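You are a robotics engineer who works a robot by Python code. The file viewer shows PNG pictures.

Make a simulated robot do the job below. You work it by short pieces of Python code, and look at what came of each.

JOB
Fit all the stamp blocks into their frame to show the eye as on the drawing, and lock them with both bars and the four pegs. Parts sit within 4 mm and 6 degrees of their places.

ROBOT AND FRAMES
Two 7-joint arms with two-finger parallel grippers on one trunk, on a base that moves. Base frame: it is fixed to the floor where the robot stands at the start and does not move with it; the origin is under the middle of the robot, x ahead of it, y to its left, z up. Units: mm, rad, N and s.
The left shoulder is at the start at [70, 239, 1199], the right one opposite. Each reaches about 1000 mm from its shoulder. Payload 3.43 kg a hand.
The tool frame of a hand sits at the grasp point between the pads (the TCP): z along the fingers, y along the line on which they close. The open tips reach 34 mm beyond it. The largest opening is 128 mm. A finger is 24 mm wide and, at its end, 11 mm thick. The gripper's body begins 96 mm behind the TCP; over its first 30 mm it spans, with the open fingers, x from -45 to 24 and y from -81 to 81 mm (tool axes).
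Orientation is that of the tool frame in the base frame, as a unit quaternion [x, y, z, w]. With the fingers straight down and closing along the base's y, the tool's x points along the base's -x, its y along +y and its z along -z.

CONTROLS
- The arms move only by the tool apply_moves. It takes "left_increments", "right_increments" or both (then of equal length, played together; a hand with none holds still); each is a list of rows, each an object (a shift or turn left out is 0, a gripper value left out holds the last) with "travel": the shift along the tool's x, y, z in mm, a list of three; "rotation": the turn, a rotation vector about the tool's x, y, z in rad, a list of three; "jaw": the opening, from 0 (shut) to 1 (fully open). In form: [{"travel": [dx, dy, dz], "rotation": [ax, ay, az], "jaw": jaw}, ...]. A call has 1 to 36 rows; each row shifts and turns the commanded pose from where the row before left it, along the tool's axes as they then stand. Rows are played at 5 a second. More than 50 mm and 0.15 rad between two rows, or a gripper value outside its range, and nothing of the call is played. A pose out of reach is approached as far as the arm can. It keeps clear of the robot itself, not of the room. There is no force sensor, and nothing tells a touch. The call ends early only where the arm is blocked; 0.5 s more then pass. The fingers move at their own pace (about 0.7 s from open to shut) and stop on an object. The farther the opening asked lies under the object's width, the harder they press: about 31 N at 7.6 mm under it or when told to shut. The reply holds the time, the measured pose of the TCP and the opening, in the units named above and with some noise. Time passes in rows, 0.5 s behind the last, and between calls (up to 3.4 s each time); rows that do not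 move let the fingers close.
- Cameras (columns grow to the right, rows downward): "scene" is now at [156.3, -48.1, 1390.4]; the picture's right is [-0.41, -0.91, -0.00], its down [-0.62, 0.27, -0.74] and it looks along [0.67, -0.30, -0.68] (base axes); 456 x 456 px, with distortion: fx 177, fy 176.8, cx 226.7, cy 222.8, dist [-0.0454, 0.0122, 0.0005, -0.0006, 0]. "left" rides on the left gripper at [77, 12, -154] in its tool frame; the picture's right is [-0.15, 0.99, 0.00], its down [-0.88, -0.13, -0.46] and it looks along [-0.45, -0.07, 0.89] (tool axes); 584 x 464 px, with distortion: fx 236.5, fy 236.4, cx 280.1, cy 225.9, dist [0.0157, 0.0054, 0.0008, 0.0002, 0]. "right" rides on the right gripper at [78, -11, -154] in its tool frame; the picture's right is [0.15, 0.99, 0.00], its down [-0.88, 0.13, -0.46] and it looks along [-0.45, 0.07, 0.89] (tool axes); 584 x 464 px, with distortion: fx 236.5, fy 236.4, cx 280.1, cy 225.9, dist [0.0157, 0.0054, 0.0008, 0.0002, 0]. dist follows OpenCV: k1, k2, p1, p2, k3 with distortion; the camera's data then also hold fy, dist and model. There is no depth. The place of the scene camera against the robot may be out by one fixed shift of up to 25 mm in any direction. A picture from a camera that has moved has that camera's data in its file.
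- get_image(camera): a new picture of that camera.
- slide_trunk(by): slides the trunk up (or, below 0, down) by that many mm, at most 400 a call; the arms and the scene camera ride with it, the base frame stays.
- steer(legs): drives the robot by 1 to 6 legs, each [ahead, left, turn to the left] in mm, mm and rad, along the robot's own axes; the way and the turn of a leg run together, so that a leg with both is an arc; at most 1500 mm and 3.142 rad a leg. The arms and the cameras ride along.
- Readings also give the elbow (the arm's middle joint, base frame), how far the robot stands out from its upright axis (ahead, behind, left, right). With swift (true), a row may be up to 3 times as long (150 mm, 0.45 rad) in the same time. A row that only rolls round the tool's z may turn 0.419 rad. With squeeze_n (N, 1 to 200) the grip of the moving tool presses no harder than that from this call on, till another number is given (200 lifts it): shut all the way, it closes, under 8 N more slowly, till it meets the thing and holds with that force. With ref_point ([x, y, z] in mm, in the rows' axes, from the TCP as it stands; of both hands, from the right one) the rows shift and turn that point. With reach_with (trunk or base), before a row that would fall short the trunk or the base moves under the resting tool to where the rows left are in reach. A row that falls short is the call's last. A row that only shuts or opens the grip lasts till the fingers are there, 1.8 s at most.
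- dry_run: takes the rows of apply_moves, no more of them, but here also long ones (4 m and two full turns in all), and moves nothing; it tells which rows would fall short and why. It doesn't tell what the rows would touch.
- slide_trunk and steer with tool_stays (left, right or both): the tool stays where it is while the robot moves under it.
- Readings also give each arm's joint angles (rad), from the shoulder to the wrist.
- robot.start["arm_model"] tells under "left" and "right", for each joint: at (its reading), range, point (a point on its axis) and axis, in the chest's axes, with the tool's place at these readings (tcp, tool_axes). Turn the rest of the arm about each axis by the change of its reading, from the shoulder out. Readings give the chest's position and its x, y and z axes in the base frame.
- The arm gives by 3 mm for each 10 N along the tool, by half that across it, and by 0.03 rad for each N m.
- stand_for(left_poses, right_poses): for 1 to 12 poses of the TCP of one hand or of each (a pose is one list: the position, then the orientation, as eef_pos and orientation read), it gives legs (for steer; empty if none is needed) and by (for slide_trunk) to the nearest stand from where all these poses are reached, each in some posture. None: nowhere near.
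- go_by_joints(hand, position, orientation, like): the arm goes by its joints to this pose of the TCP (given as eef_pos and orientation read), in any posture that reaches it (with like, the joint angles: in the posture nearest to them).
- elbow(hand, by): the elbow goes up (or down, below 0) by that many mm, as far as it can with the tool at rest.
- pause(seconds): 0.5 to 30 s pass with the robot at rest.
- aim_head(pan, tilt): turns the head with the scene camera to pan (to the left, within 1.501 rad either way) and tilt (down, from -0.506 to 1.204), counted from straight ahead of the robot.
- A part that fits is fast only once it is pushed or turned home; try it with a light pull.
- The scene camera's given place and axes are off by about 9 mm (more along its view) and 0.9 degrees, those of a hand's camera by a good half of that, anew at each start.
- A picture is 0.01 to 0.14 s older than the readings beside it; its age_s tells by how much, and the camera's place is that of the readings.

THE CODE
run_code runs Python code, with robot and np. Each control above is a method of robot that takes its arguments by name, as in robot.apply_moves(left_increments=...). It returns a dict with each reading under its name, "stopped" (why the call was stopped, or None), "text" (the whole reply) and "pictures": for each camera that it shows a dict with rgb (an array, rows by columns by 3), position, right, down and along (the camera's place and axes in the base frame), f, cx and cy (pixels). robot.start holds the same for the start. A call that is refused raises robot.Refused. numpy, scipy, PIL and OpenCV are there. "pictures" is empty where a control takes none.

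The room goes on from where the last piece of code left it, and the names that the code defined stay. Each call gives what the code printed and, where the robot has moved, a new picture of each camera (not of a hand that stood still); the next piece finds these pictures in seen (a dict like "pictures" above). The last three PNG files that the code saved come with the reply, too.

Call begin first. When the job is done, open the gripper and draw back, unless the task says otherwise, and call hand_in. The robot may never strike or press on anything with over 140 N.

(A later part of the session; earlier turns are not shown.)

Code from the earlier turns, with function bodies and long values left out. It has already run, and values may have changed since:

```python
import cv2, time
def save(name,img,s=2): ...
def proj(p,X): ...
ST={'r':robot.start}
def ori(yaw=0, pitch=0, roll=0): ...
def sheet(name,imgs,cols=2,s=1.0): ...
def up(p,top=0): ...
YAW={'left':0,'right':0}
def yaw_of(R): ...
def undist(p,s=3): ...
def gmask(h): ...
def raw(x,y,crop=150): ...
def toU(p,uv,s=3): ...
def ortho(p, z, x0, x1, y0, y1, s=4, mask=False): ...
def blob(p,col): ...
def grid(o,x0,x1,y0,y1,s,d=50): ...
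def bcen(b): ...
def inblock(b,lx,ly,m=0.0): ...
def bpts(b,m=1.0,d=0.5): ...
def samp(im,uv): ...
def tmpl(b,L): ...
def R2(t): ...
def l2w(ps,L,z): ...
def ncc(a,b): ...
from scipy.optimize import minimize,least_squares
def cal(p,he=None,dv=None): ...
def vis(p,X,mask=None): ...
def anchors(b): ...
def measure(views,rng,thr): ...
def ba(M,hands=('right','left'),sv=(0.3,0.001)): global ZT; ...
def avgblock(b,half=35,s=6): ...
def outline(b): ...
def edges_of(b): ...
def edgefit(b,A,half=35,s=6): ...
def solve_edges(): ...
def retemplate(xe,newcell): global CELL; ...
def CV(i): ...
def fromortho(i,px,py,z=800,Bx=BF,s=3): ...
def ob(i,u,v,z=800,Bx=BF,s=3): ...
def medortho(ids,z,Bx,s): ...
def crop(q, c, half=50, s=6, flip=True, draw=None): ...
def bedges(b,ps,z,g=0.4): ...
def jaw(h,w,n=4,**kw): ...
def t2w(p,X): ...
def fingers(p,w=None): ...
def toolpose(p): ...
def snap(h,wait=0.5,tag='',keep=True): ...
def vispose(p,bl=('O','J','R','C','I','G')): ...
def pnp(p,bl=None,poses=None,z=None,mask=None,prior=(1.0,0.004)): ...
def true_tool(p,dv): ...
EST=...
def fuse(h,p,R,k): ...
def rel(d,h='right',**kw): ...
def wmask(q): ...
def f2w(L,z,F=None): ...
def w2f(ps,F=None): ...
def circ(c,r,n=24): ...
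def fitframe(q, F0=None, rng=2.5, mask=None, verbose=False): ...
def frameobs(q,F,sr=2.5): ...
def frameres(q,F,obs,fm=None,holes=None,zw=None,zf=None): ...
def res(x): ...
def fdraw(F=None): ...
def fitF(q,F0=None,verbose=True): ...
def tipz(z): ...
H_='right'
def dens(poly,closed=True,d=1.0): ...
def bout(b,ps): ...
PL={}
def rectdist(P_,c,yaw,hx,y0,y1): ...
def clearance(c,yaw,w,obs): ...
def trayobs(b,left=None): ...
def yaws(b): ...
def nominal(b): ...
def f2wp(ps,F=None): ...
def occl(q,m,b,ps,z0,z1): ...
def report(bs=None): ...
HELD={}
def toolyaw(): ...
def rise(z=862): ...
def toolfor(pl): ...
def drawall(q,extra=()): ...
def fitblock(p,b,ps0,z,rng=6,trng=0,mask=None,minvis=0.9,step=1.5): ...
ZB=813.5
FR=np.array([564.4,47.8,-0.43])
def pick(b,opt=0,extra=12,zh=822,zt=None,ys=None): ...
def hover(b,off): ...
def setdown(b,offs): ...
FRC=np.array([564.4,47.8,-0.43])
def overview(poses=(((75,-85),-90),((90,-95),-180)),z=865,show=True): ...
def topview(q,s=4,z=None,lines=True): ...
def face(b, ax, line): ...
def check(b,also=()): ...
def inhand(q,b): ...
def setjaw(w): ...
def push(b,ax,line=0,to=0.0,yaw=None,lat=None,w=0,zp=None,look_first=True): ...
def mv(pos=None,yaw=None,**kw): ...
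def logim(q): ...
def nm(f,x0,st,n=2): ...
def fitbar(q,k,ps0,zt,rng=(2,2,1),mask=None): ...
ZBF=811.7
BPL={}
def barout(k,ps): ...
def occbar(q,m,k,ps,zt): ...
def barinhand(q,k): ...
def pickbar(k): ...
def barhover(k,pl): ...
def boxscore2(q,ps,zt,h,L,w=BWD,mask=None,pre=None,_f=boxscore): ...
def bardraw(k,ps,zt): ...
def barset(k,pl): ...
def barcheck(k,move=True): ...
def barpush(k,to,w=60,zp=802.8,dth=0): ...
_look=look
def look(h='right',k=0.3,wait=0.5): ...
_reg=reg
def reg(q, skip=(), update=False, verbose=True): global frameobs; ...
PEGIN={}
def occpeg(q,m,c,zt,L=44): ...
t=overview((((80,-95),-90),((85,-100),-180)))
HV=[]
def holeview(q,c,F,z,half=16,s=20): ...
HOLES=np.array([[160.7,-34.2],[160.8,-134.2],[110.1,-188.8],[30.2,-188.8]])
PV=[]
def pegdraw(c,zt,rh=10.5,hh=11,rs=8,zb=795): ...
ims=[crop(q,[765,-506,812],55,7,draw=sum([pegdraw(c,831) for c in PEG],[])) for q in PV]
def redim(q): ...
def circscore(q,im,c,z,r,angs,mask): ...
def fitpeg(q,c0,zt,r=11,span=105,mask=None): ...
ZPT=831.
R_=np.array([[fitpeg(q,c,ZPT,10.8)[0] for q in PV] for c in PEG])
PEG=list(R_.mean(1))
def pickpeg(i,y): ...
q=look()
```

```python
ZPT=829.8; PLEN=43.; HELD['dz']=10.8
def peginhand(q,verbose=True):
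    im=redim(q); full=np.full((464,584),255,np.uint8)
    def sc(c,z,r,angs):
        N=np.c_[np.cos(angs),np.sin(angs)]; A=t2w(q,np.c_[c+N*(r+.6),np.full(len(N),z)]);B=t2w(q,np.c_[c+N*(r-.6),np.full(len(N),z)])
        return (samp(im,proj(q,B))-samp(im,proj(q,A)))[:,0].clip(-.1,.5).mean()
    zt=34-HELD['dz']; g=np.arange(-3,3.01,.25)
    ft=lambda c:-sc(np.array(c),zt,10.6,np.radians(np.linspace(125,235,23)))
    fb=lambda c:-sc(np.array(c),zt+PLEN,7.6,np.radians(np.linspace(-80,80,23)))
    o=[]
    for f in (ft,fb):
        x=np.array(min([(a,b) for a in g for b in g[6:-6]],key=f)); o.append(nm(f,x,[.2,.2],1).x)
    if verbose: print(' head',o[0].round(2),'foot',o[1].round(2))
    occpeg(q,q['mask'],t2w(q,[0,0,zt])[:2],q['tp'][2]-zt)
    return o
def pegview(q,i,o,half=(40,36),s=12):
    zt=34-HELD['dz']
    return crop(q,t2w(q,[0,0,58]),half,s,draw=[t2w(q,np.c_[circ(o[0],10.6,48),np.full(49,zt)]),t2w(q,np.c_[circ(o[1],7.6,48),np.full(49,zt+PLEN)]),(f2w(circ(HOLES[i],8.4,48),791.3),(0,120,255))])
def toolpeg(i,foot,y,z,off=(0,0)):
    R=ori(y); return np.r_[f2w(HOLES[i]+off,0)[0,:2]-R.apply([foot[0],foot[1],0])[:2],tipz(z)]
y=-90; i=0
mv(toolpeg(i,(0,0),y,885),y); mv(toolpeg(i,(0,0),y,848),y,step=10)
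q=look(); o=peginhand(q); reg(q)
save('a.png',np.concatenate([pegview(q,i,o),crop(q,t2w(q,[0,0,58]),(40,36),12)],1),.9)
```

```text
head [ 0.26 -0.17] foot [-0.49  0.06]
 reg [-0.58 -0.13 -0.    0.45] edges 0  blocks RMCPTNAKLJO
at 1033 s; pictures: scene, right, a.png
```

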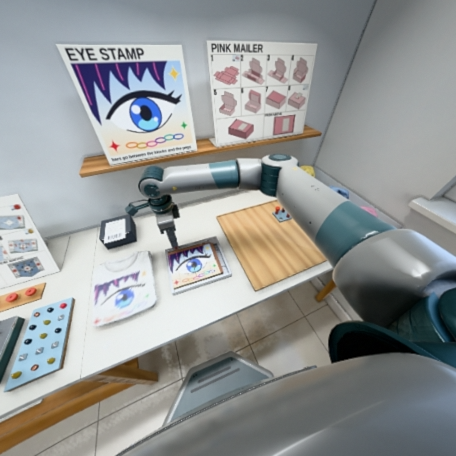

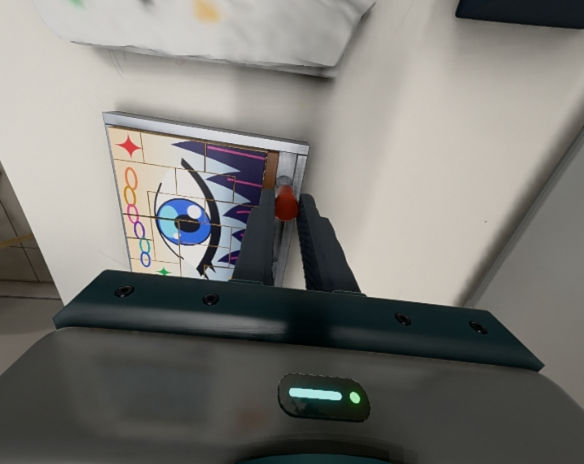

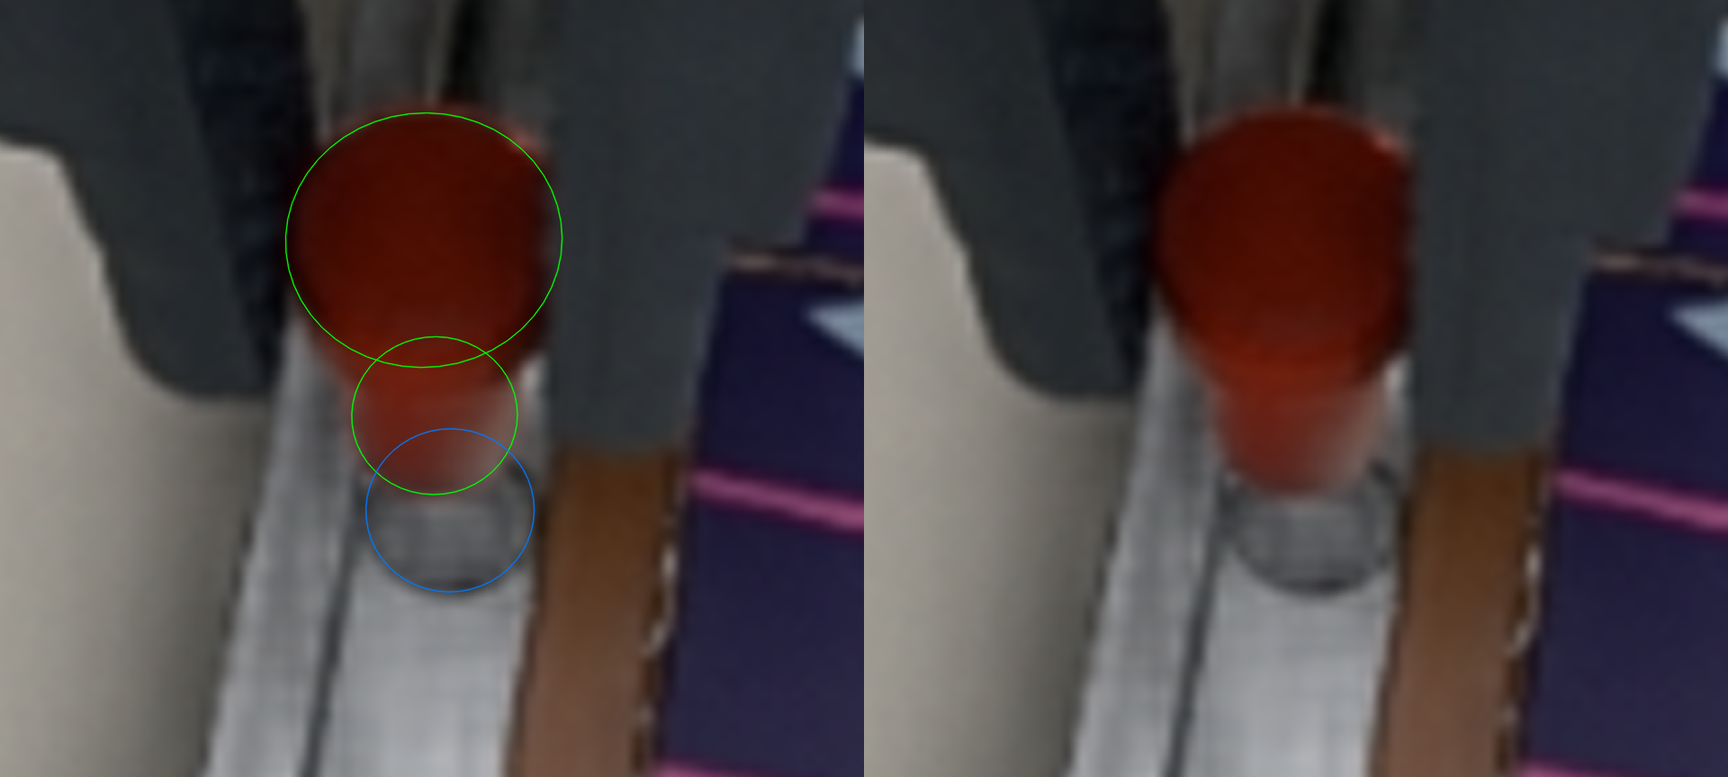

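```python
def vistool(q):
    # tool tip in frame coordinates, from the block prints (height left free)
    m=q['mask']; cam=q['position']; P_=[];Q_=[]
    for b in PL:
        ps,s=fitblock(q,b,f2wp(PL[b]),ZB,1.5,mask=m,minvis=.85)
        if ps is not None and s>.88: P_.append(ps[:2]);Q_.append(PL[b][:2])
    P_=np.array(P_);Q_=np.array(Q_)
    def res(x): 
        Pz=cam[:2]+(P_-cam[:2])*(cam[2]-ZB-x[3])/(cam[2]-ZB); return np.r_[((Pz-x[:2])@R2(x[2])-Q_).ravel()/.15,x[3]/3]
    x=least_squares(res,np.r_[FR,0],loss='soft_l1').x
    ft=t2w(q,[0,0,34-HELD.get('dz',10.8)+PLEN]); return np.r_[w2f(ft[:2],x[:3]),q['tp'][2]-34-x[3]]
def peglook(i,k=0):
    q=look(k=k); occpeg(q,q['mask'],q['tp'][:2],q['tp'][2]-23); v=vistool(q); print(' cmd z %.1f'%(EST[H_][0][2]-34),'vis: foot off',(v[:2]-HOLES[i]).round(2),'z %.1f'%v[2],'read z %.1f'%(q['ep'][2]-34),q['chest']); return q,v
def pegalign(i,y,n=3):
    for j in range(n):
        q,v=peglook(i); d=HOLES[i]-v[:2]
        if np.abs(d).max()<.3: break
        rel(np.r_[R2(FR[2])@d,0],k=0,step=1)
    return q,v
mv(toolpeg(i,(0,-.1),y,848),y,k=0); e=mv(toolpeg(i,(0,-.1),y,840),y,step=3,k=0); print(e); assert e[2]<2.5
e=mv(toolpeg(i,(0,-.1),y,827),y,step=4,k=0); print(e); assert e[2]<2.5
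q,v=pegalign(i,y); reg(q)
save('a.png',np.concatenate([pegview(q,i,o),crop(q,t2w(q,[0,0,58]),(40,36),12)],1),.9)
```

```text
[-0.766  0.837  0.   ]
[-0.766 -0.363  0.3  ]
 cmd z 827.0 vis: foot off [-0.06  0.43] z 826.1 read z 827.1 [134.9, 2.6, 1197.8]
 cmd z 827.0 vis: foot off [-0.04  0.43] z 826.1 read z 827.1 [134.9, 2.6, 1197.8]
 cmd z 827.0 vis: foot off [-0.68 -0.28] z 826.1 read z 826.9 [134.9, 2.6, 1197.8]
 reg [ 0.14 -0.78 -0.03  0.66] edges 0  blocks RMCPTNAKLJ
at 1038 s; pictures: scene, right, a.png
```

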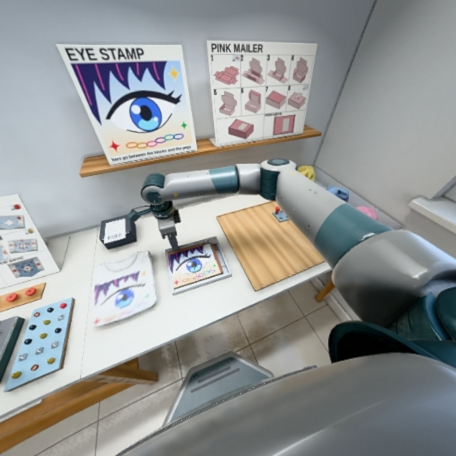

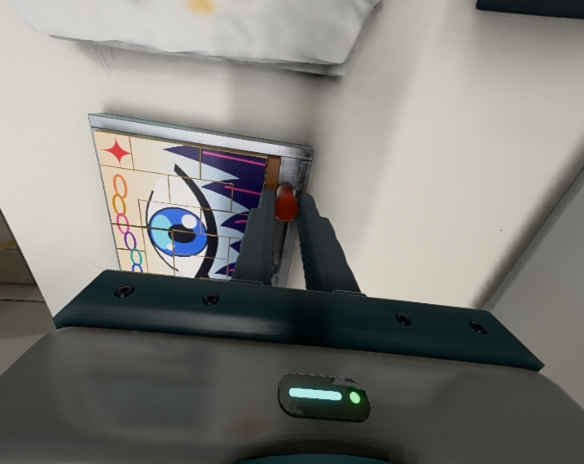

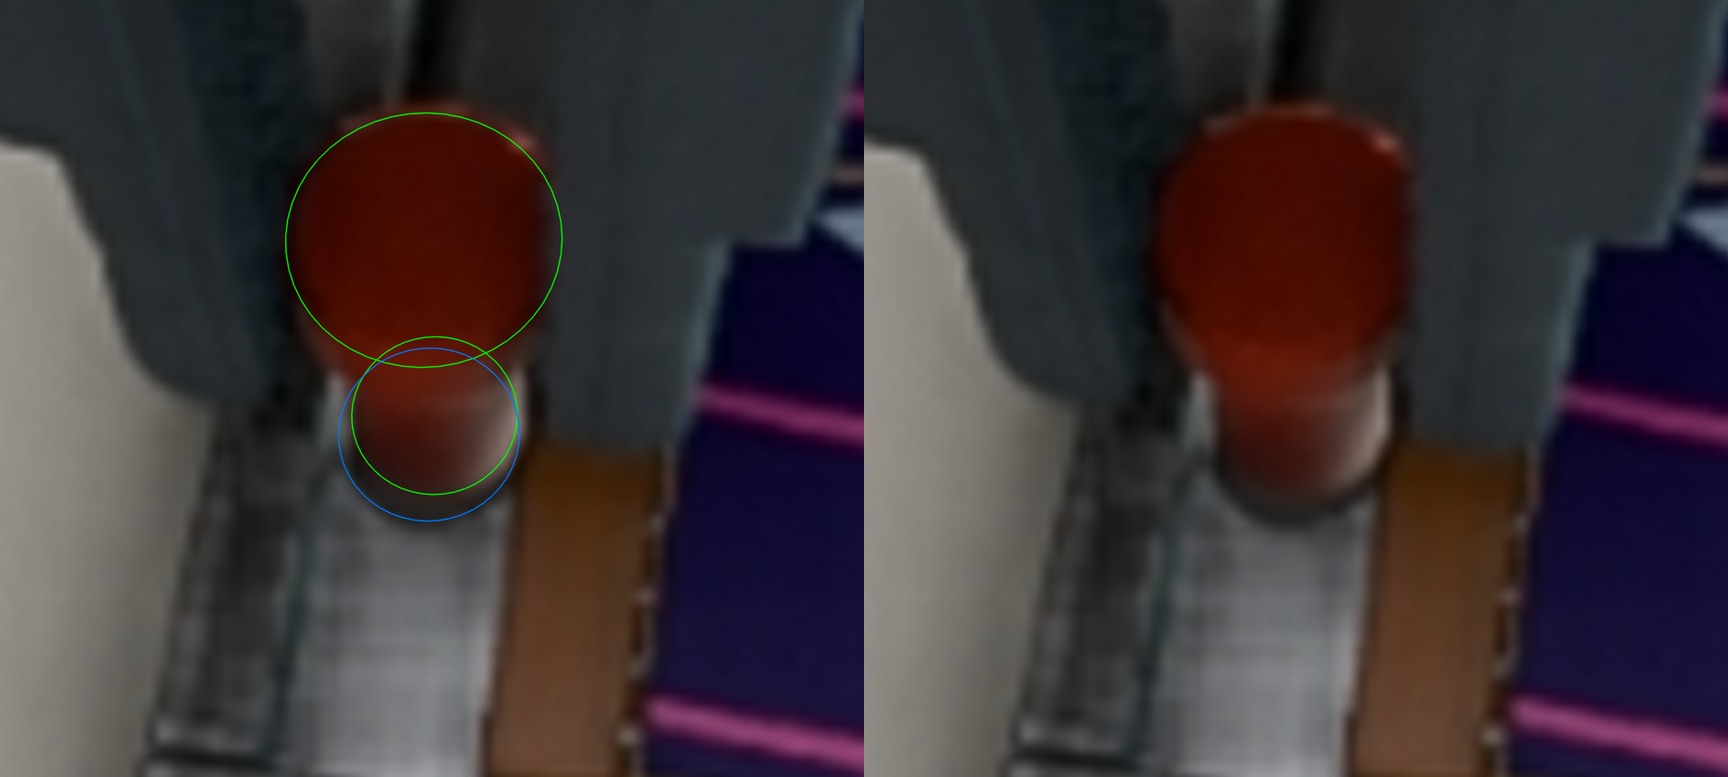

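```python
def pegdown(i,zmin,lagmax=2.5,off=0.9):
    while EST[H_][0][2]-34>zmin+.01:
        rel([0,0,-1],k=0,step=1); q,v=peglook(i)
        if v[2]+off-(EST[H_][0][2]-34)>lagmax: break
    return q,v
q,v=pegdown(i,815)
o2=peginhand(q)
save('a.png',np.concatenate([pegview(q,i,o2),crop(q,t2w(q,[0,0,58]),(40,36),12)],1),.9)
```

```text
cmd z 826.0 vis: foot off [ 0.02 -0.28] z 826.1 read z 826.9 [134.9, 2.6, 1197.8]
 cmd z 825.0 vis: foot off [ 0.39 -0.09] z 824.4 read z 824.9 [134.9, 2.6, 1197.8]
 cmd z 824.0 vis: foot off [0.06 0.25] z 823.4 read z 824.5 [134.8, 2.6, 1197.8]
 cmd z 823.0 vis: foot off [0.68 0.14] z 822.4 read z 822.4 [134.9, 2.6, 1197.8]
 cmd z 822.0 vis: foot off [-0.   -0.31] z 821.4 read z 821.5 [134.8, 2.6, 1197.8]
 cmd z 821.0 vis: foot off [ 0.54 -0.25] z 820.3 read z 820.9 [134.8, 2.6, 1197.8]
 cmd z 820.0 vis: foot off [ 0.53 -0.22] z 820.3 read z 820.9 [134.8, 2.6, 1197.8]
 cmd z 819.0 vis: foot off [ 0.65 -0.06] z 819.4 read z 819.5 [134.6, 2.6, 1197.8]
 cmd z 818.0 vis: foot off [0.18 0.44] z 819.4 read z 819.6 [134.3, 2.5, 1197.8]
 cmd z 817.0 vis: foot off [0.11 0.41] z 819.2 read z 819.6 [132.2, 1.6, 1198.9]
 head [ 0.32 -0.4 ] foot [-0.62 -0.01]
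at 1049 s; pictures: scene, right, a.png
```

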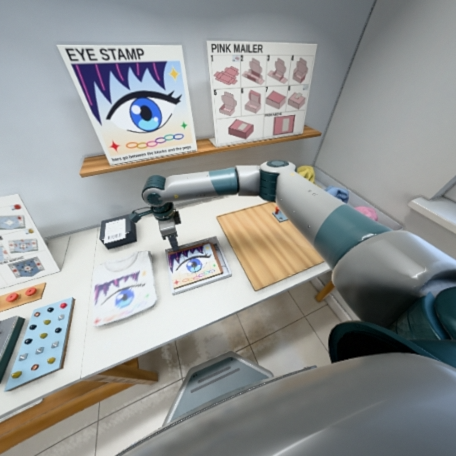

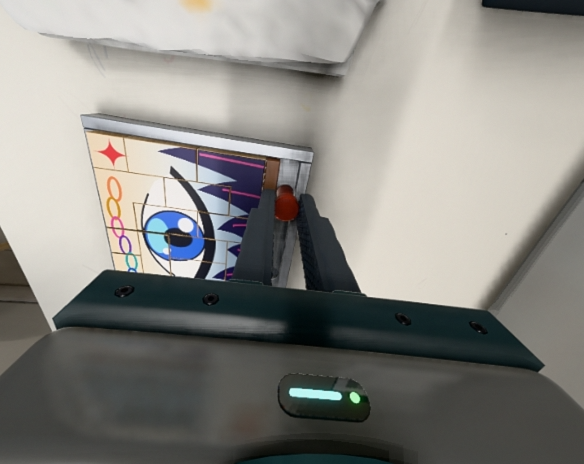

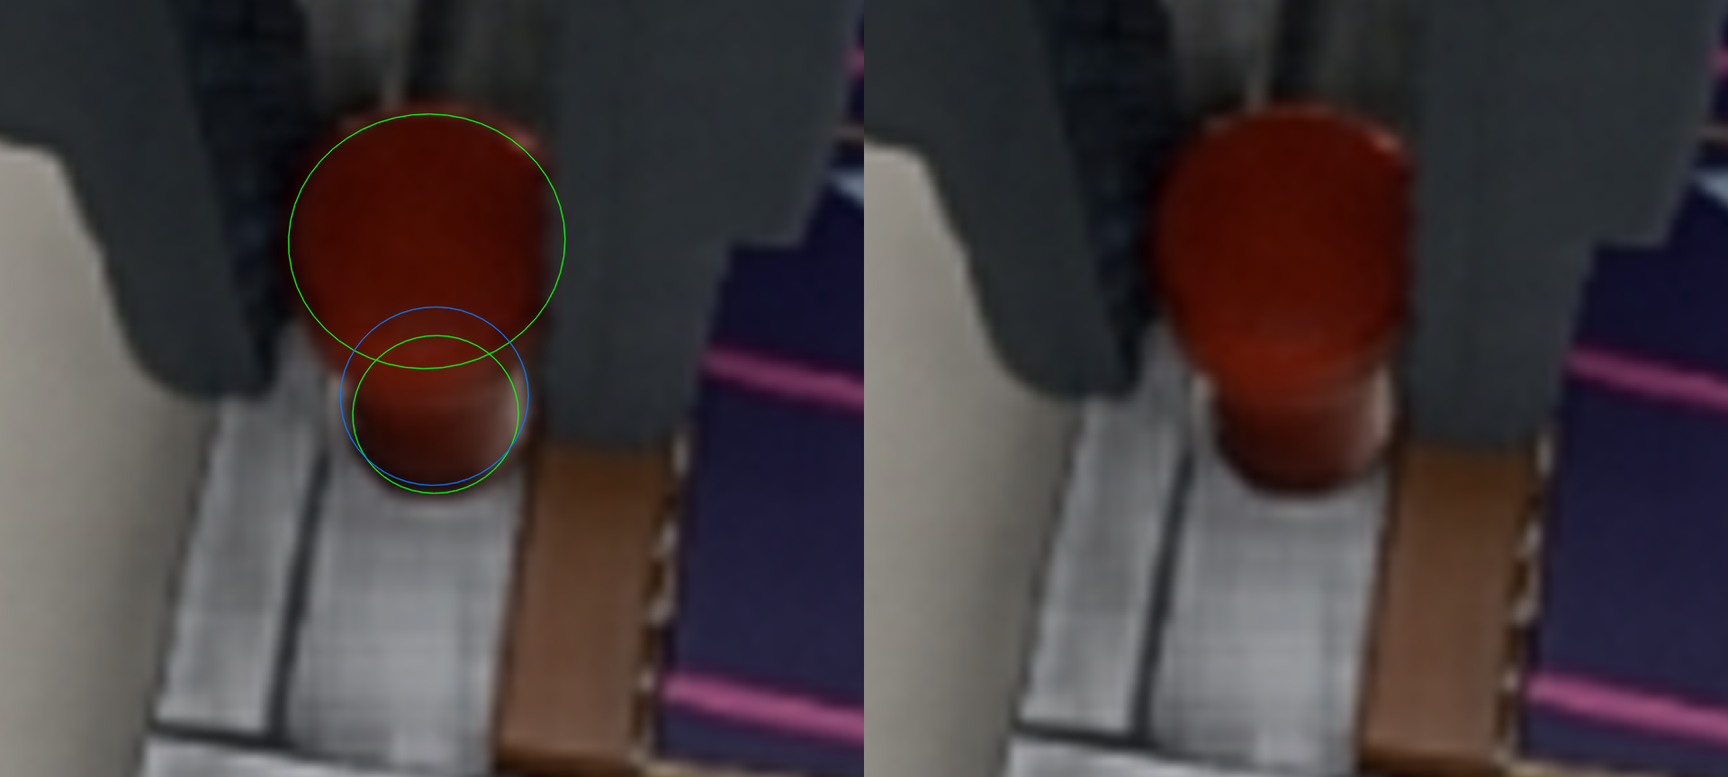

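```python
q,v=pegdown(i,812,lagmax=6.5); peginhand(q); print(ST['r']['right_gripper_width'])
z0=v[2]
mv([*EST[H_][0][:2],tipz(z0+.8)],step=2,k=0); q,v=peglook(i)
for j in range(3):
    rel([0,0,1],k=0,step=1); q,v=peglook(i)
peginhand(q)
```

```text
cmd z 816.0 vis: foot off [0.09 0.42] z 819.2 read z 819.6 [131.9, 1.6, 1198.9]
 cmd z 815.0 vis: foot off [0.13 0.55] z 819.4 read z 819.6 [133.8, 2.1, 1198.3]
time: 1050.9
left_eef_pos: [549.5, 398.7, 1119.9]
left_orientation: [0.002, 1.0, 0.001, -0.002]
left_gripper_width: 128.2
left_joint angles: [1.653, 1.271, -1.159, 2.204, -1.246, 1.95, -2.147]
left_elbow: [352.8, 640.7, 1224.2]
right_eef_pos: [725.1, 13.4, 853.6]
right_orientation: [0.706, 0.708, 0.001, 0.001]
right_gripper_width: 20.2
right_joint angles: [1.379, 0.239, -1.585, 1.58, -1.763, 1.51, -0.227]
right_elbow: [614.2, -308.5, 1120.1]
right joints allow a turn about the tool's z of: [3.491, -2.793]
trunk travel left (down, up): [-680.0, 260.0]
robot x, y, heading: [127.7, -1.4, -0.003]
stands out: [660.0, 299.0, 720.0, 371.0]
chest position: [133.8, 2.1, 1198.3]
chest axes: [[1.0, 0.0, -0.0025], [0.0, 1.0, -0.0015], [0.0025, 0.0015, 1.0]]
head pan, tilt: [-0.349, 0.798]
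Traceback (most recent call last):
  File "code76", line 4, in pegdown
    rel([0,0,-1],k=0,step=1); q,v=peglook(i)
    ~~~^^^^^^^^^^^^^^^^^^^^^
  File "code32", line 21, in rel
    def rel(d,h='right',**kw): return mv(EST[h][0]+np.array(d,float),h=h,**kw)
                                      ~~^^^^^^^^^^^^^^^^^^^^^^^^^^^^^^^^^^^^^^
  File "code57", line 4, in mv
    d=_mv(pos,yaw,**kw)
  File "code32", line 15, in mv
    EST[h]=[pm,Rm]; YAW[h]=y1+((yaw_of(Rm)-y1+180)%360-180); print(r['text']); raise RuntimeError('did not arrive: %s %.3f'%(d,a))
                                                                               ^^^^^^^^^^^^^^^^^^^^^^^^^^^^^^^^^^^^^^^^^^^^^^^^^^^
RuntimeError: did not arrive: [-0.235  1.723  5.6  ] 0.004
at 1051 s; pictures: scene
```

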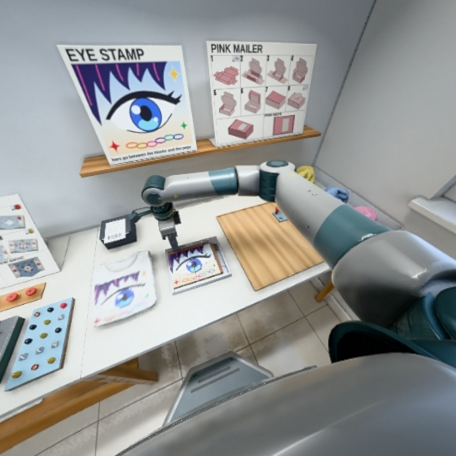

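```python
EST['right']=[EST['right'][0]-np.array([-0.235,1.723,5.6]),ori(-90)]; YAW['right']=-90
q,v=peglook(i); peginhand(q)
mv([*EST[H_][0][:2],tipz(820.2)],step=2,k=0); q,v=peglook(i)
for j in range(3):
    rel([0,0,1],k=0,step=1); q,v=peglook(i)
peginhand(q)
```

```text
cmd z 814.0 vis: foot off [0.08 0.43] z 819.1 read z 819.6 [133.7, 2.2, 1198.3]
 head [ 0.51 -0.19] foot [-0.54  0.29]
 cmd z 820.2 vis: foot off [0.29 0.39] z 819.6 read z 819.6 [134.7, 2.6, 1198.1]
 cmd z 821.2 vis: foot off [0.31 0.38] z 819.8 read z 819.6 [134.7, 2.6, 1198.2]
 cmd z 822.2 vis: foot off [0.38 0.47] z 820.2 read z 819.6 [133.9, 1.4, 1197.8]
 cmd z 823.2 vis: foot off [0.47 0.49] z 820.3 read z 820.1 [134.4, 1.2, 1197.8]
 head [ 0.46 -0.26] foot [-0.59  0.01]
at 1056 s; pictures: scene
```

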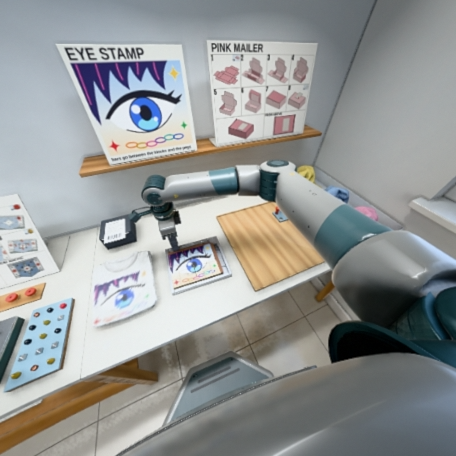

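```python
def pegfinish(i,zhome):
    mv([*EST[H_][0][:2],tipz(zhome-3.5)],step=1.5,k=0,tol=12); q,v=peglook(i)
    mv([*EST[H_][0][:2],tipz(zhome)],step=1.5,k=0,tol=12)
    jaw(H_,30,2); HELD.clear(); PEGIN[i]=np.r_[HOLES[i],830.5]
    mv([*EST[H_][0][:2],tipz(836)],step=4,k=0); mv([*EST[H_][0][:2],tipz(850)],step=10,w=70,k=0)
    q=look(); reg(q); c,s=fitpeg(q,f2w(HOLES[i],0)[0,:2],830.5,10.7,mask=q['mask0']); print('peg',i,'head off',(w2f(c)-HOLES[i]).round(2))
    return crop(q,f2w(HOLES[i],810)[0],(50,45),8,draw=pegdraw(f2w(HOLES[i],0)[0,:2],830.5,10.6,10,8,791.3))
def pickpeg(j,y):
    c=PEG[j]; rise(870); mv([*c,tipz(870)],y,w=50); mv([*c,tipz(842)],y,step=12)
    q=look(); cc,s=fitpeg(q,c,ZPT,10.8); print(' peg off',(cc-c).round(2),round(s,2)); c=(cc*3+c)/4
    mv([*c,tipz(842)],y,w=29,k=0); e=mv([*c,tipz(826)],step=4,k=0); assert e[2]<2.6; e=mv([*c,tipz(819)],step=4,k=0); assert e[2]<2.6
    wd=jaw(H_,0,1,squeeze_n=25); print(' grip',wd,e.round(1)); assert abs(wd-21)<2
    HELD.clear(); HELD.update(b='peg',dz=10.8,w=21)
    for z in (822,826,832): e=mv([*c,tipz(z)],step=2,k=0); assert e[2]>-2.8,'peg sticks'
    mv([*c,tipz(885)],step=12,k=0)
def peghover(i,y):
    mv(toolpeg(i,(0,0),y,885),y); mv(toolpeg(i,(0,0),y,848),y,step=10)
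    q=look(); o=peginhand(q); reg(q); a=pegview(q,i,o)
    foot=np.array([(o[0][0]+o[1][0])/2+.1,-.1]); HELD['foot']=foot
    assert abs(o[0][0]-o[1][0]-.75)<1.5,'peg leans'
    mv(toolpeg(i,foot,y,848),y,k=0); e=mv(toolpeg(i,foot,y,840),y,step=3,k=0); assert e[2]<2.5
    e=mv(toolpeg(i,foot,y,827),y,step=4,k=0); assert e[2]<2.5
    for j in range(3):
        q,v=peglook(i); d=HOLES[i]-v[:2]-(ori(y).apply([*foot,0])[:2]@R2(FR[2]))
        if np.abs(d).max()<.45: break
        rel(np.r_[R2(FR[2])@d*.8,0],k=0,step=1)
    q,v=peglook(i); reg(q)
    return np.concatenate([a,pegview(q,i,o)],1)
a=pegfinish(0,820.0); save('a.png',a,1)
pickpeg(2,-45); b_=peghover(1,-90); save('b.png',b_,.9)
```

```text
cmd z 816.5 vis: foot off [0.19 0.54] z 819.8 read z 819.5 [133.1, 1.8, 1197.9]
 reg [ 0.9  -0.51 -0.01 -0.78] edges 9 1xf blocks RMCPTNAKH
peg 0 head off [-0.72 -0.81]
 peg off [ 0.58 -0.49] 0.37
 grip 20.2 [-1.8  1.4  1.3]
 head [-0.75  0.  ] foot [ 0.47 -1.13]
 reg [ 0.7  -0.57 -0.08 -0.38] edges 0  blocks CPTNAKLIJGOHY
Traceback (most recent call last):
  File "code79", line 31, in <module>
    pickpeg(2,-45); b_=peghover(1,-90); save('b.png',b_,.9)
                       ~~~~~~~~^^^^^^^
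  File "code79", line 21, in peghover
    assert abs(o[0][0]-o[1][0]-.75)<1.5,'peg leans'
           ^^^^^^^^^^^^^^^^^^^^^^^^^^^^
AssertionError: peg leans
at 1081 s; pictures: scene, right, a.png
```

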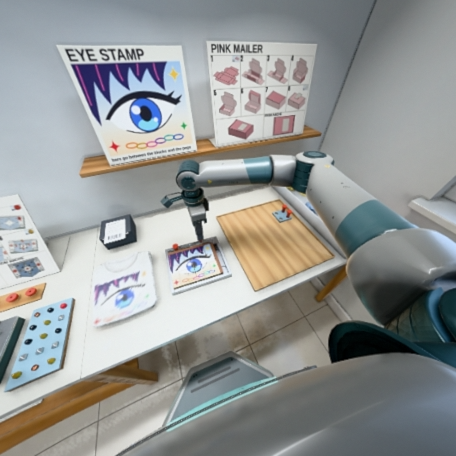

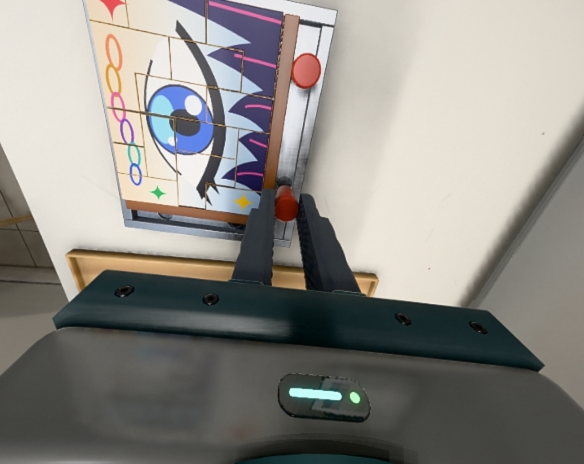

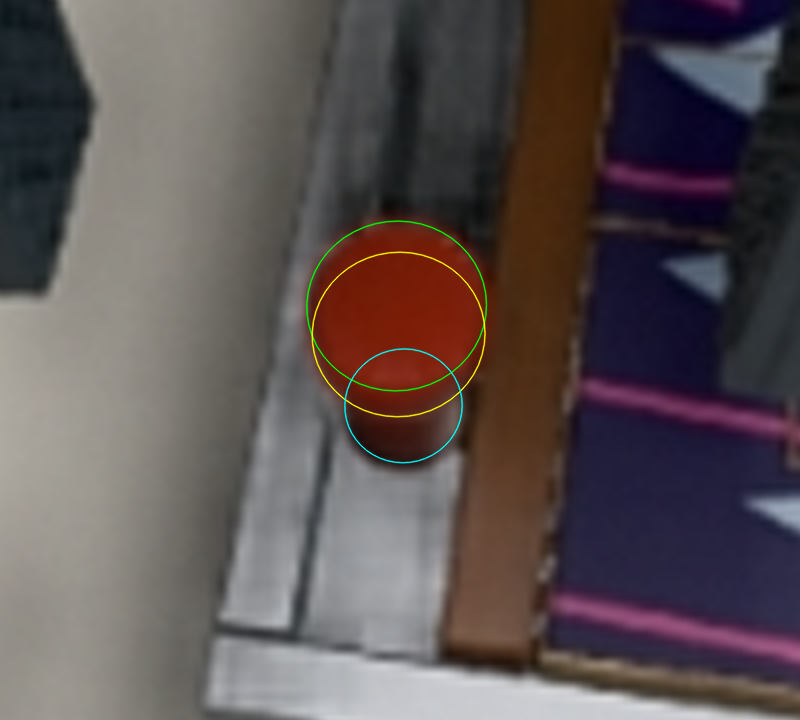

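```python
q=look(); o=peginhand(q); a=pegview(q,1,o)
p0=EST[H_][0].copy(); mv([p0[0]+70,p0[1],tipz(865)],-90); q=look(); o=peginhand(q)
save('a.png',np.concatenate([a,pegview(q,1,o)],1),.9)
```

```text
head [-0.75  0.  ] foot [ 0.63 -0.9 ]
 head [-0.75 -0.25] foot [-1.37  0.07]
at 1083 s; pictures: scene, right, a.png
```

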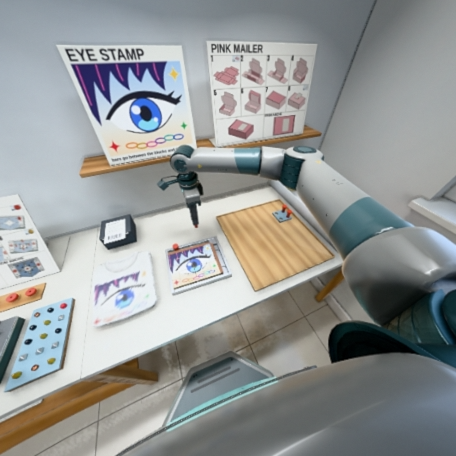

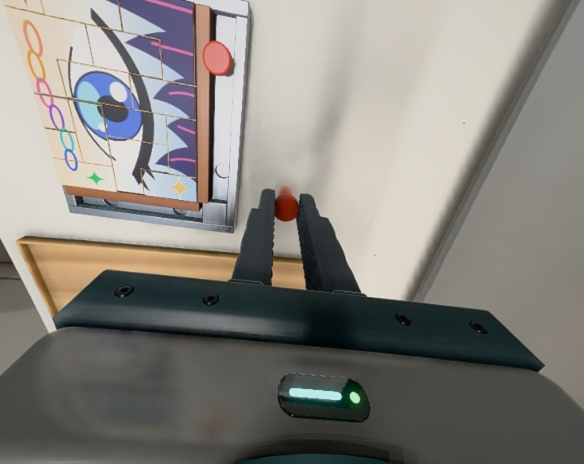

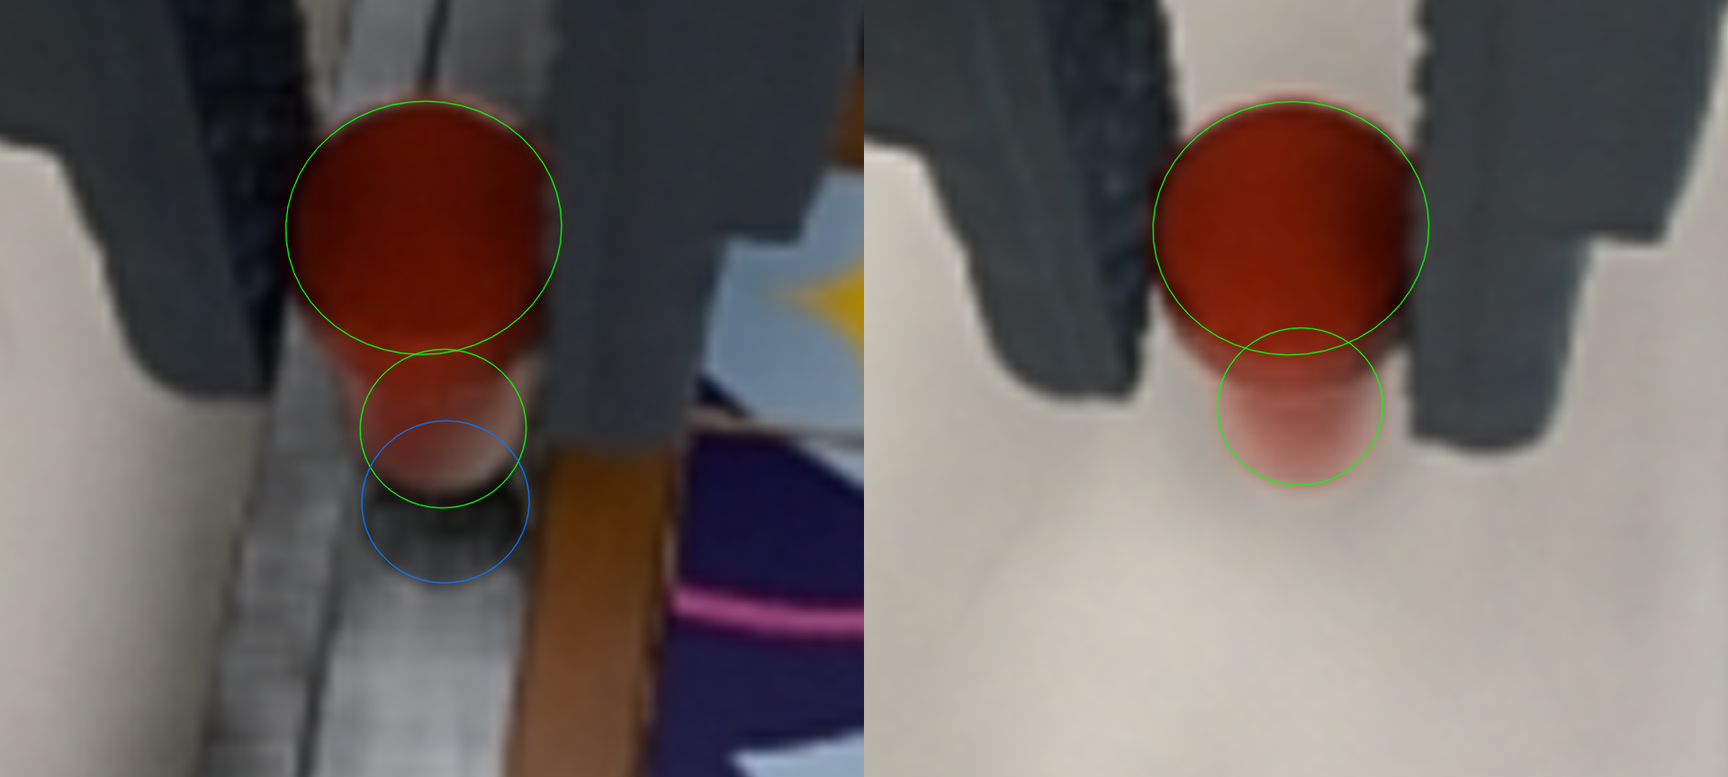

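```python
def peghover(i,y,o):
    foot=np.array([(o[0][0]+o[1][0])/2+.1,-.1]); assert abs(o[0][0]-o[1][0]-.7)<1.2,'peg leans'
    mv(toolpeg(i,foot,y,875),y); mv(toolpeg(i,foot,y,848),y,step=10)
    q=look(); occpeg(q,q['mask'],q['tp'][:2],q['tp'][2]-23); reg(q)
    mv(toolpeg(i,foot,y,848),y,k=0); e=mv(toolpeg(i,foot,y,840),y,step=3,k=0); assert e[2]<2.5
    e=mv(toolpeg(i,foot,y,827),y,step=4,k=0); assert e[2]<2.5
    fo=ori(y).apply([*foot,0])[:2]@R2(FR[2]); print(' want foot off',-fo.round(2))
    for j in range(4):
        q,v=peglook(i); d=HOLES[i]-v[:2]-fo
        if np.abs(d).max()<.45: break
        if j<3: rel(np.r_[R2(FR[2])@d*.8,0],k=0,step=1)
    reg(q); return pegview(q,i,o),v[2]-827
def peginsert(i,dz):
    for z in (824,822,820,818,816,814.5):
        mv([*EST[H_][0][:2],tipz(z)],step=1,k=0,tol=12); q,v=peglook(i)
        if v[2]-dz-z>2.5 and v[2]>821.5: print('on the rim?'); mv([*EST[H_][0][:2],tipz(826)],step=2,k=0,tol=12); return None
    zh=v[2]
    mv([*EST[H_][0][:2],tipz(zh-dz)],step=2,k=0,tol=12); peglook(i)
    mv([*EST[H_][0][:2],tipz(zh-dz+3.2)],step=1,k=0,tol=12); q,v=peglook(i); print(' pulled 3.2, rose %.1f'%(v[2]-zh))
    return zh-dz,v[2]-zh
a,dz=peghover(1,-90,o); res_=peginsert(1,dz); save('a.png',a,.9)
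```

```text
reg [-0.01 -0.52 -0.06 -0.32] edges 0  blocks CPTNAKLIJGOH
 want foot off [0.09 0.96]
 cmd z 827.0 vis: foot off [0.35 0.7 ] z 827.1 read z 827.1 [134.3, 1.8, 1199.1]
 reg [ 0.1   0.53 -0.44 -0.15] edges 0  blocks CPTNAKLIJGOH
 cmd z 824.0 vis: foot off [0.37 0.98] z 824.3 read z 824.2 [134.3, 1.8, 1199.1]
 cmd z 822.0 vis: foot off [0.01 1.28] z 822.3 read z 822.0 [134.3, 1.8, 1199.1]
 cmd z 820.0 vis: foot off [0.07 1.5 ] z 819.8 read z 820.1 [134.3, 1.8, 1199.1]
 cmd z 818.0 vis: foot off [0.11 1.3 ] z 819.8 read z 820.2 [134.0, 2.0, 1199.3]
 cmd z 816.0 vis: foot off [0.06 1.36] z 819.7 read z 820.2 [133.5, 2.0, 1199.4]
 cmd z 814.5 vis: foot off [0.06 1.43] z 819.7 read z 820.2 [132.9, 0.9, 1198.4]
 cmd z 819.6 vis: foot off [0.17 1.28] z 820.0 read z 820.2 [134.6, 1.5, 1200.3]
 cmd z 822.8 vis: foot off [0.19 0.99] z 820.0 read z 820.2 [134.8, 0.2, 1199.5]
 pulled 3.2, rose 0.3
at 1099 s; pictures: scene, right, a.png
```

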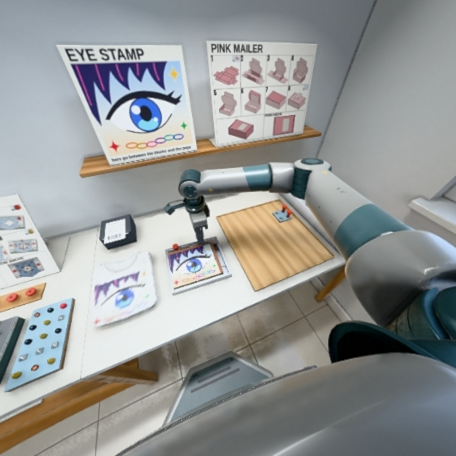

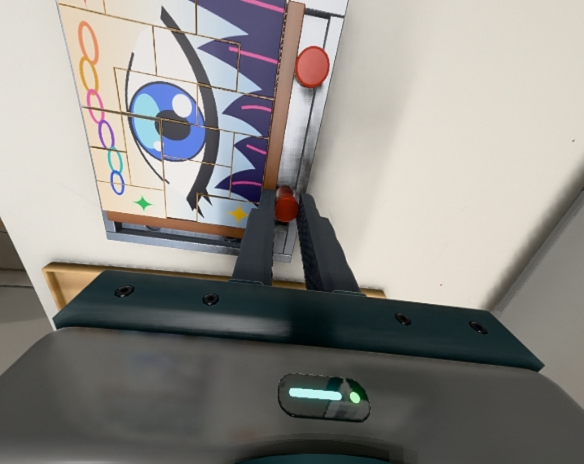

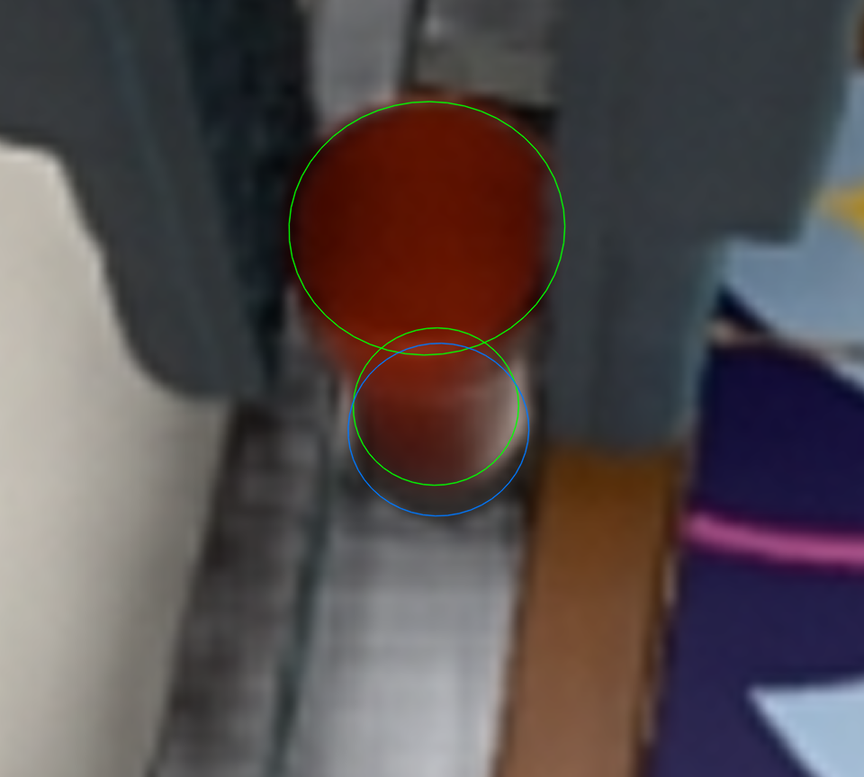

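```python
a=pegfinish(1,res_[0])
pickpeg(1,-45); mv([800,-110,tipz(885)],-45); q=look(); o=peginhand(q); b_=pegview(q,2,o)
c_,dz=peghover(2,0,o); res_=peginsert(2,dz)
sheet('a.png',[a,b_,c_],3,.6)
```

```text
cmd z 816.1 vis: foot off [0.08 1.38] z 819.8 read z 820.2 [132.3, 1.4, 1200.6]
 reg [-0.44 -0.17 -0.18  0.06] edges 9 xfylyr blocks CPTNAKLIJGOH
peg 1 head off [-1.07 -1.52]
 peg off [-1.02 -0.69] 0.37
 grip 20.3 [ 0.1 -0.7 -0.3]
 head [ 0.32 -0.06] foot [-0.43  0.05]
 reg [ 0.67 -0.51 -0.03  1.06] edges 23 3xnyr blocks RMCPTNAKLIJGOH
 want foot off [0.05 0.1 ]
 cmd z 827.0 vis: foot off [ 0.2  -0.15] z 825.5 read z 825.6 [132.9, 1.1, 1201.5]
 reg [ 1.25  0.06 -0.35  1.21] edges 19 3xn blocks RMCPTNAKLIJGOH
 cmd z 824.0 vis: foot off [ 0.26 -0.18] z 822.2 read z 823.1 [132.9, 1.1, 1201.5]
 cmd z 822.0 vis: foot off [ 0.33 -0.09] z 820.4 read z 821.2 [132.9, 1.1, 1201.5]
 cmd z 820.0 vis: foot off [0.05 0.12] z 818.5 read z 819.1 [132.9, 1.1, 1201.5]
 cmd z 818.0 vis: foot off [0.39 0.19] z 817.7 read z 819.2 [132.7, 1.3, 1201.7]
 cmd z 816.0 vis: foot off [0.39 0.26] z 817.6 read z 819.2 [132.4, 1.3, 1201.7]
 cmd z 814.5 vis: foot off [0.38 0.32] z 817.5 read z 819.2 [133.0, 0.7, 1200.0]
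 cmd z 819.0 vis: foot off [0.34 0.05] z 818.0 read z 819.2 [134.8, 0.4, 1202.4]
 cmd z 822.2 vis: foot off [ 0.31 -0.09] z 818.3 read z 819.9 [134.6, 1.3, 1202.0]
 pulled 3.2, rose 0.8
at 1140 s; pictures: scene, right, a.png
```

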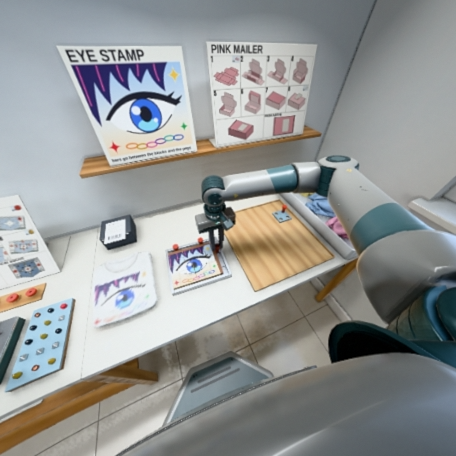

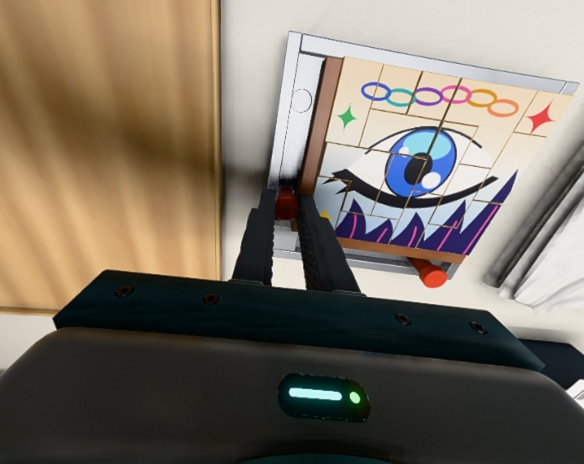

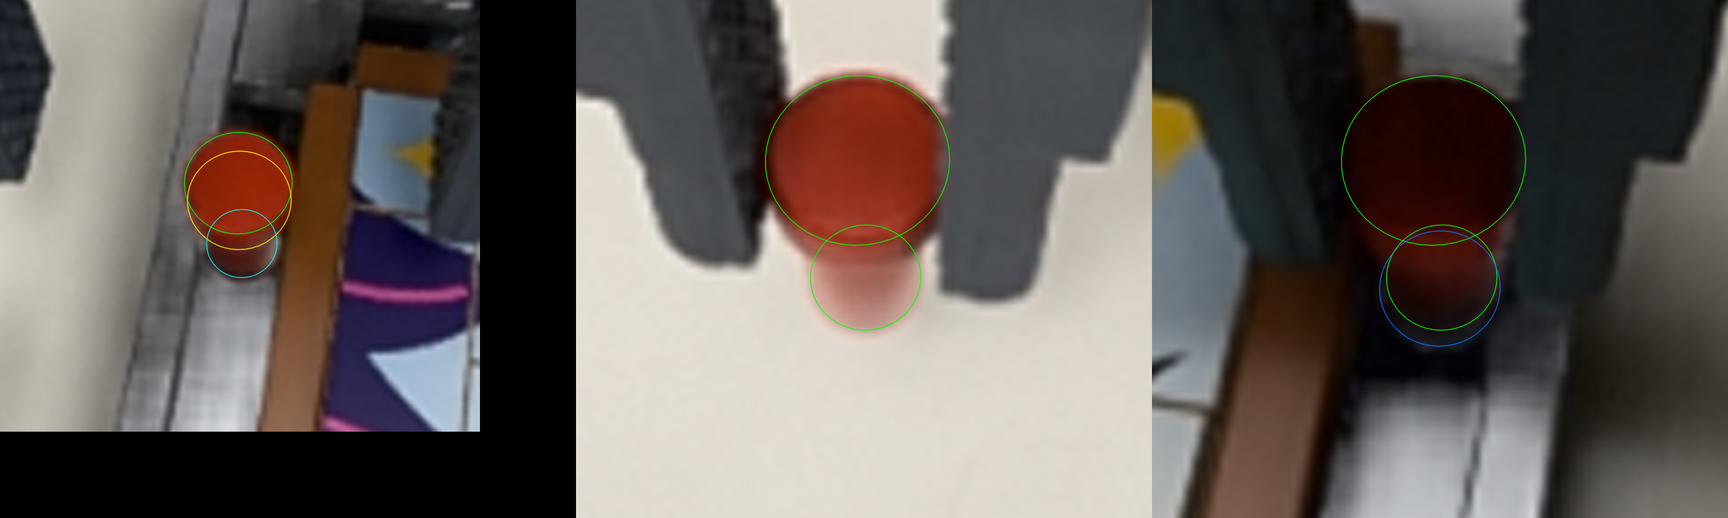

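```python
a=pegfinish(2,res_[0])
pickpeg(3,-45); mv([800,-110,tipz(885)],-45); q=look(); o=peginhand(q); b_=pegview(q,3,o)
c_,dz=peghover(3,0,o); res_=peginsert(3,dz)
sheet('a.png',[a,b_,c_],3,.6)
```

```text
cmd z 815.5 vis: foot off [0.28 0.12] z 818.2 read z 819.9 [131.7, 2.3, 1201.4]
 reg [ 1.32  0.07 -0.45  0.39] edges 19 3xfxn blocks RMCPTNAKLIJGOY
peg 2 head off [-0.24 -1.04]
 peg off [ 0.56 -1.34] 0.35
 grip 20.1 [-0.5  0.3 -0.4]
 head [0.25 0.  ] foot [-0.5  0. ]
 reg [ 0.74 -0.57 -0.2   0.72] edges 0  blocks RMCPTNAKL
 want foot off [-0.03  0.1 ]
 cmd z 827.0 vis: foot off [0.47 1.  ] z 825.8 read z 827.2 [133.2, 0.0, 1198.5]
 cmd z 827.0 vis: foot off [0.12 0.09] z 825.9 read z 826.4 [133.2, 0.0, 1198.5]
 reg [ 0.68 -0.92 -0.2   0.56] edges 0  blocks RMCPTNKL
 cmd z 824.0 vis: foot off [ 0.55 -0.19] z 822.8 read z 824.5 [133.2, 0.0, 1198.5]
 cmd z 822.0 vis: foot off [0.16 0.02] z 820.9 read z 821.8 [133.2, 0.0, 1198.5]
 cmd z 820.0 vis: foot off [ 0.5  -0.17] z 818.8 read z 820.2 [133.2, 0.0, 1198.5]
 cmd z 818.0 vis: foot off [0.21 0.05] z 817.0 read z 819.2 [133.2, 0.0, 1198.5]
 cmd z 816.0 vis: foot off [0.38 0.33] z 817.3 read z 819.2 [133.1, 0.0, 1198.6]
 cmd z 814.5 vis: foot off [0.49 0.46] z 817.0 read z 819.2 [132.6, 2.3, 1197.9]
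 cmd z 818.1 vis: foot off [0.29 0.14] z 817.6 read z 819.2 [133.8, 0.6, 1199.1]
 cmd z 821.3 vis: foot off [ 0.26 -0.02] z 817.6 read z 819.2 [133.9, 0.3, 1199.1]
 pulled 3.2, rose 0.7
at 1180 s; pictures: scene, right, a.png
```

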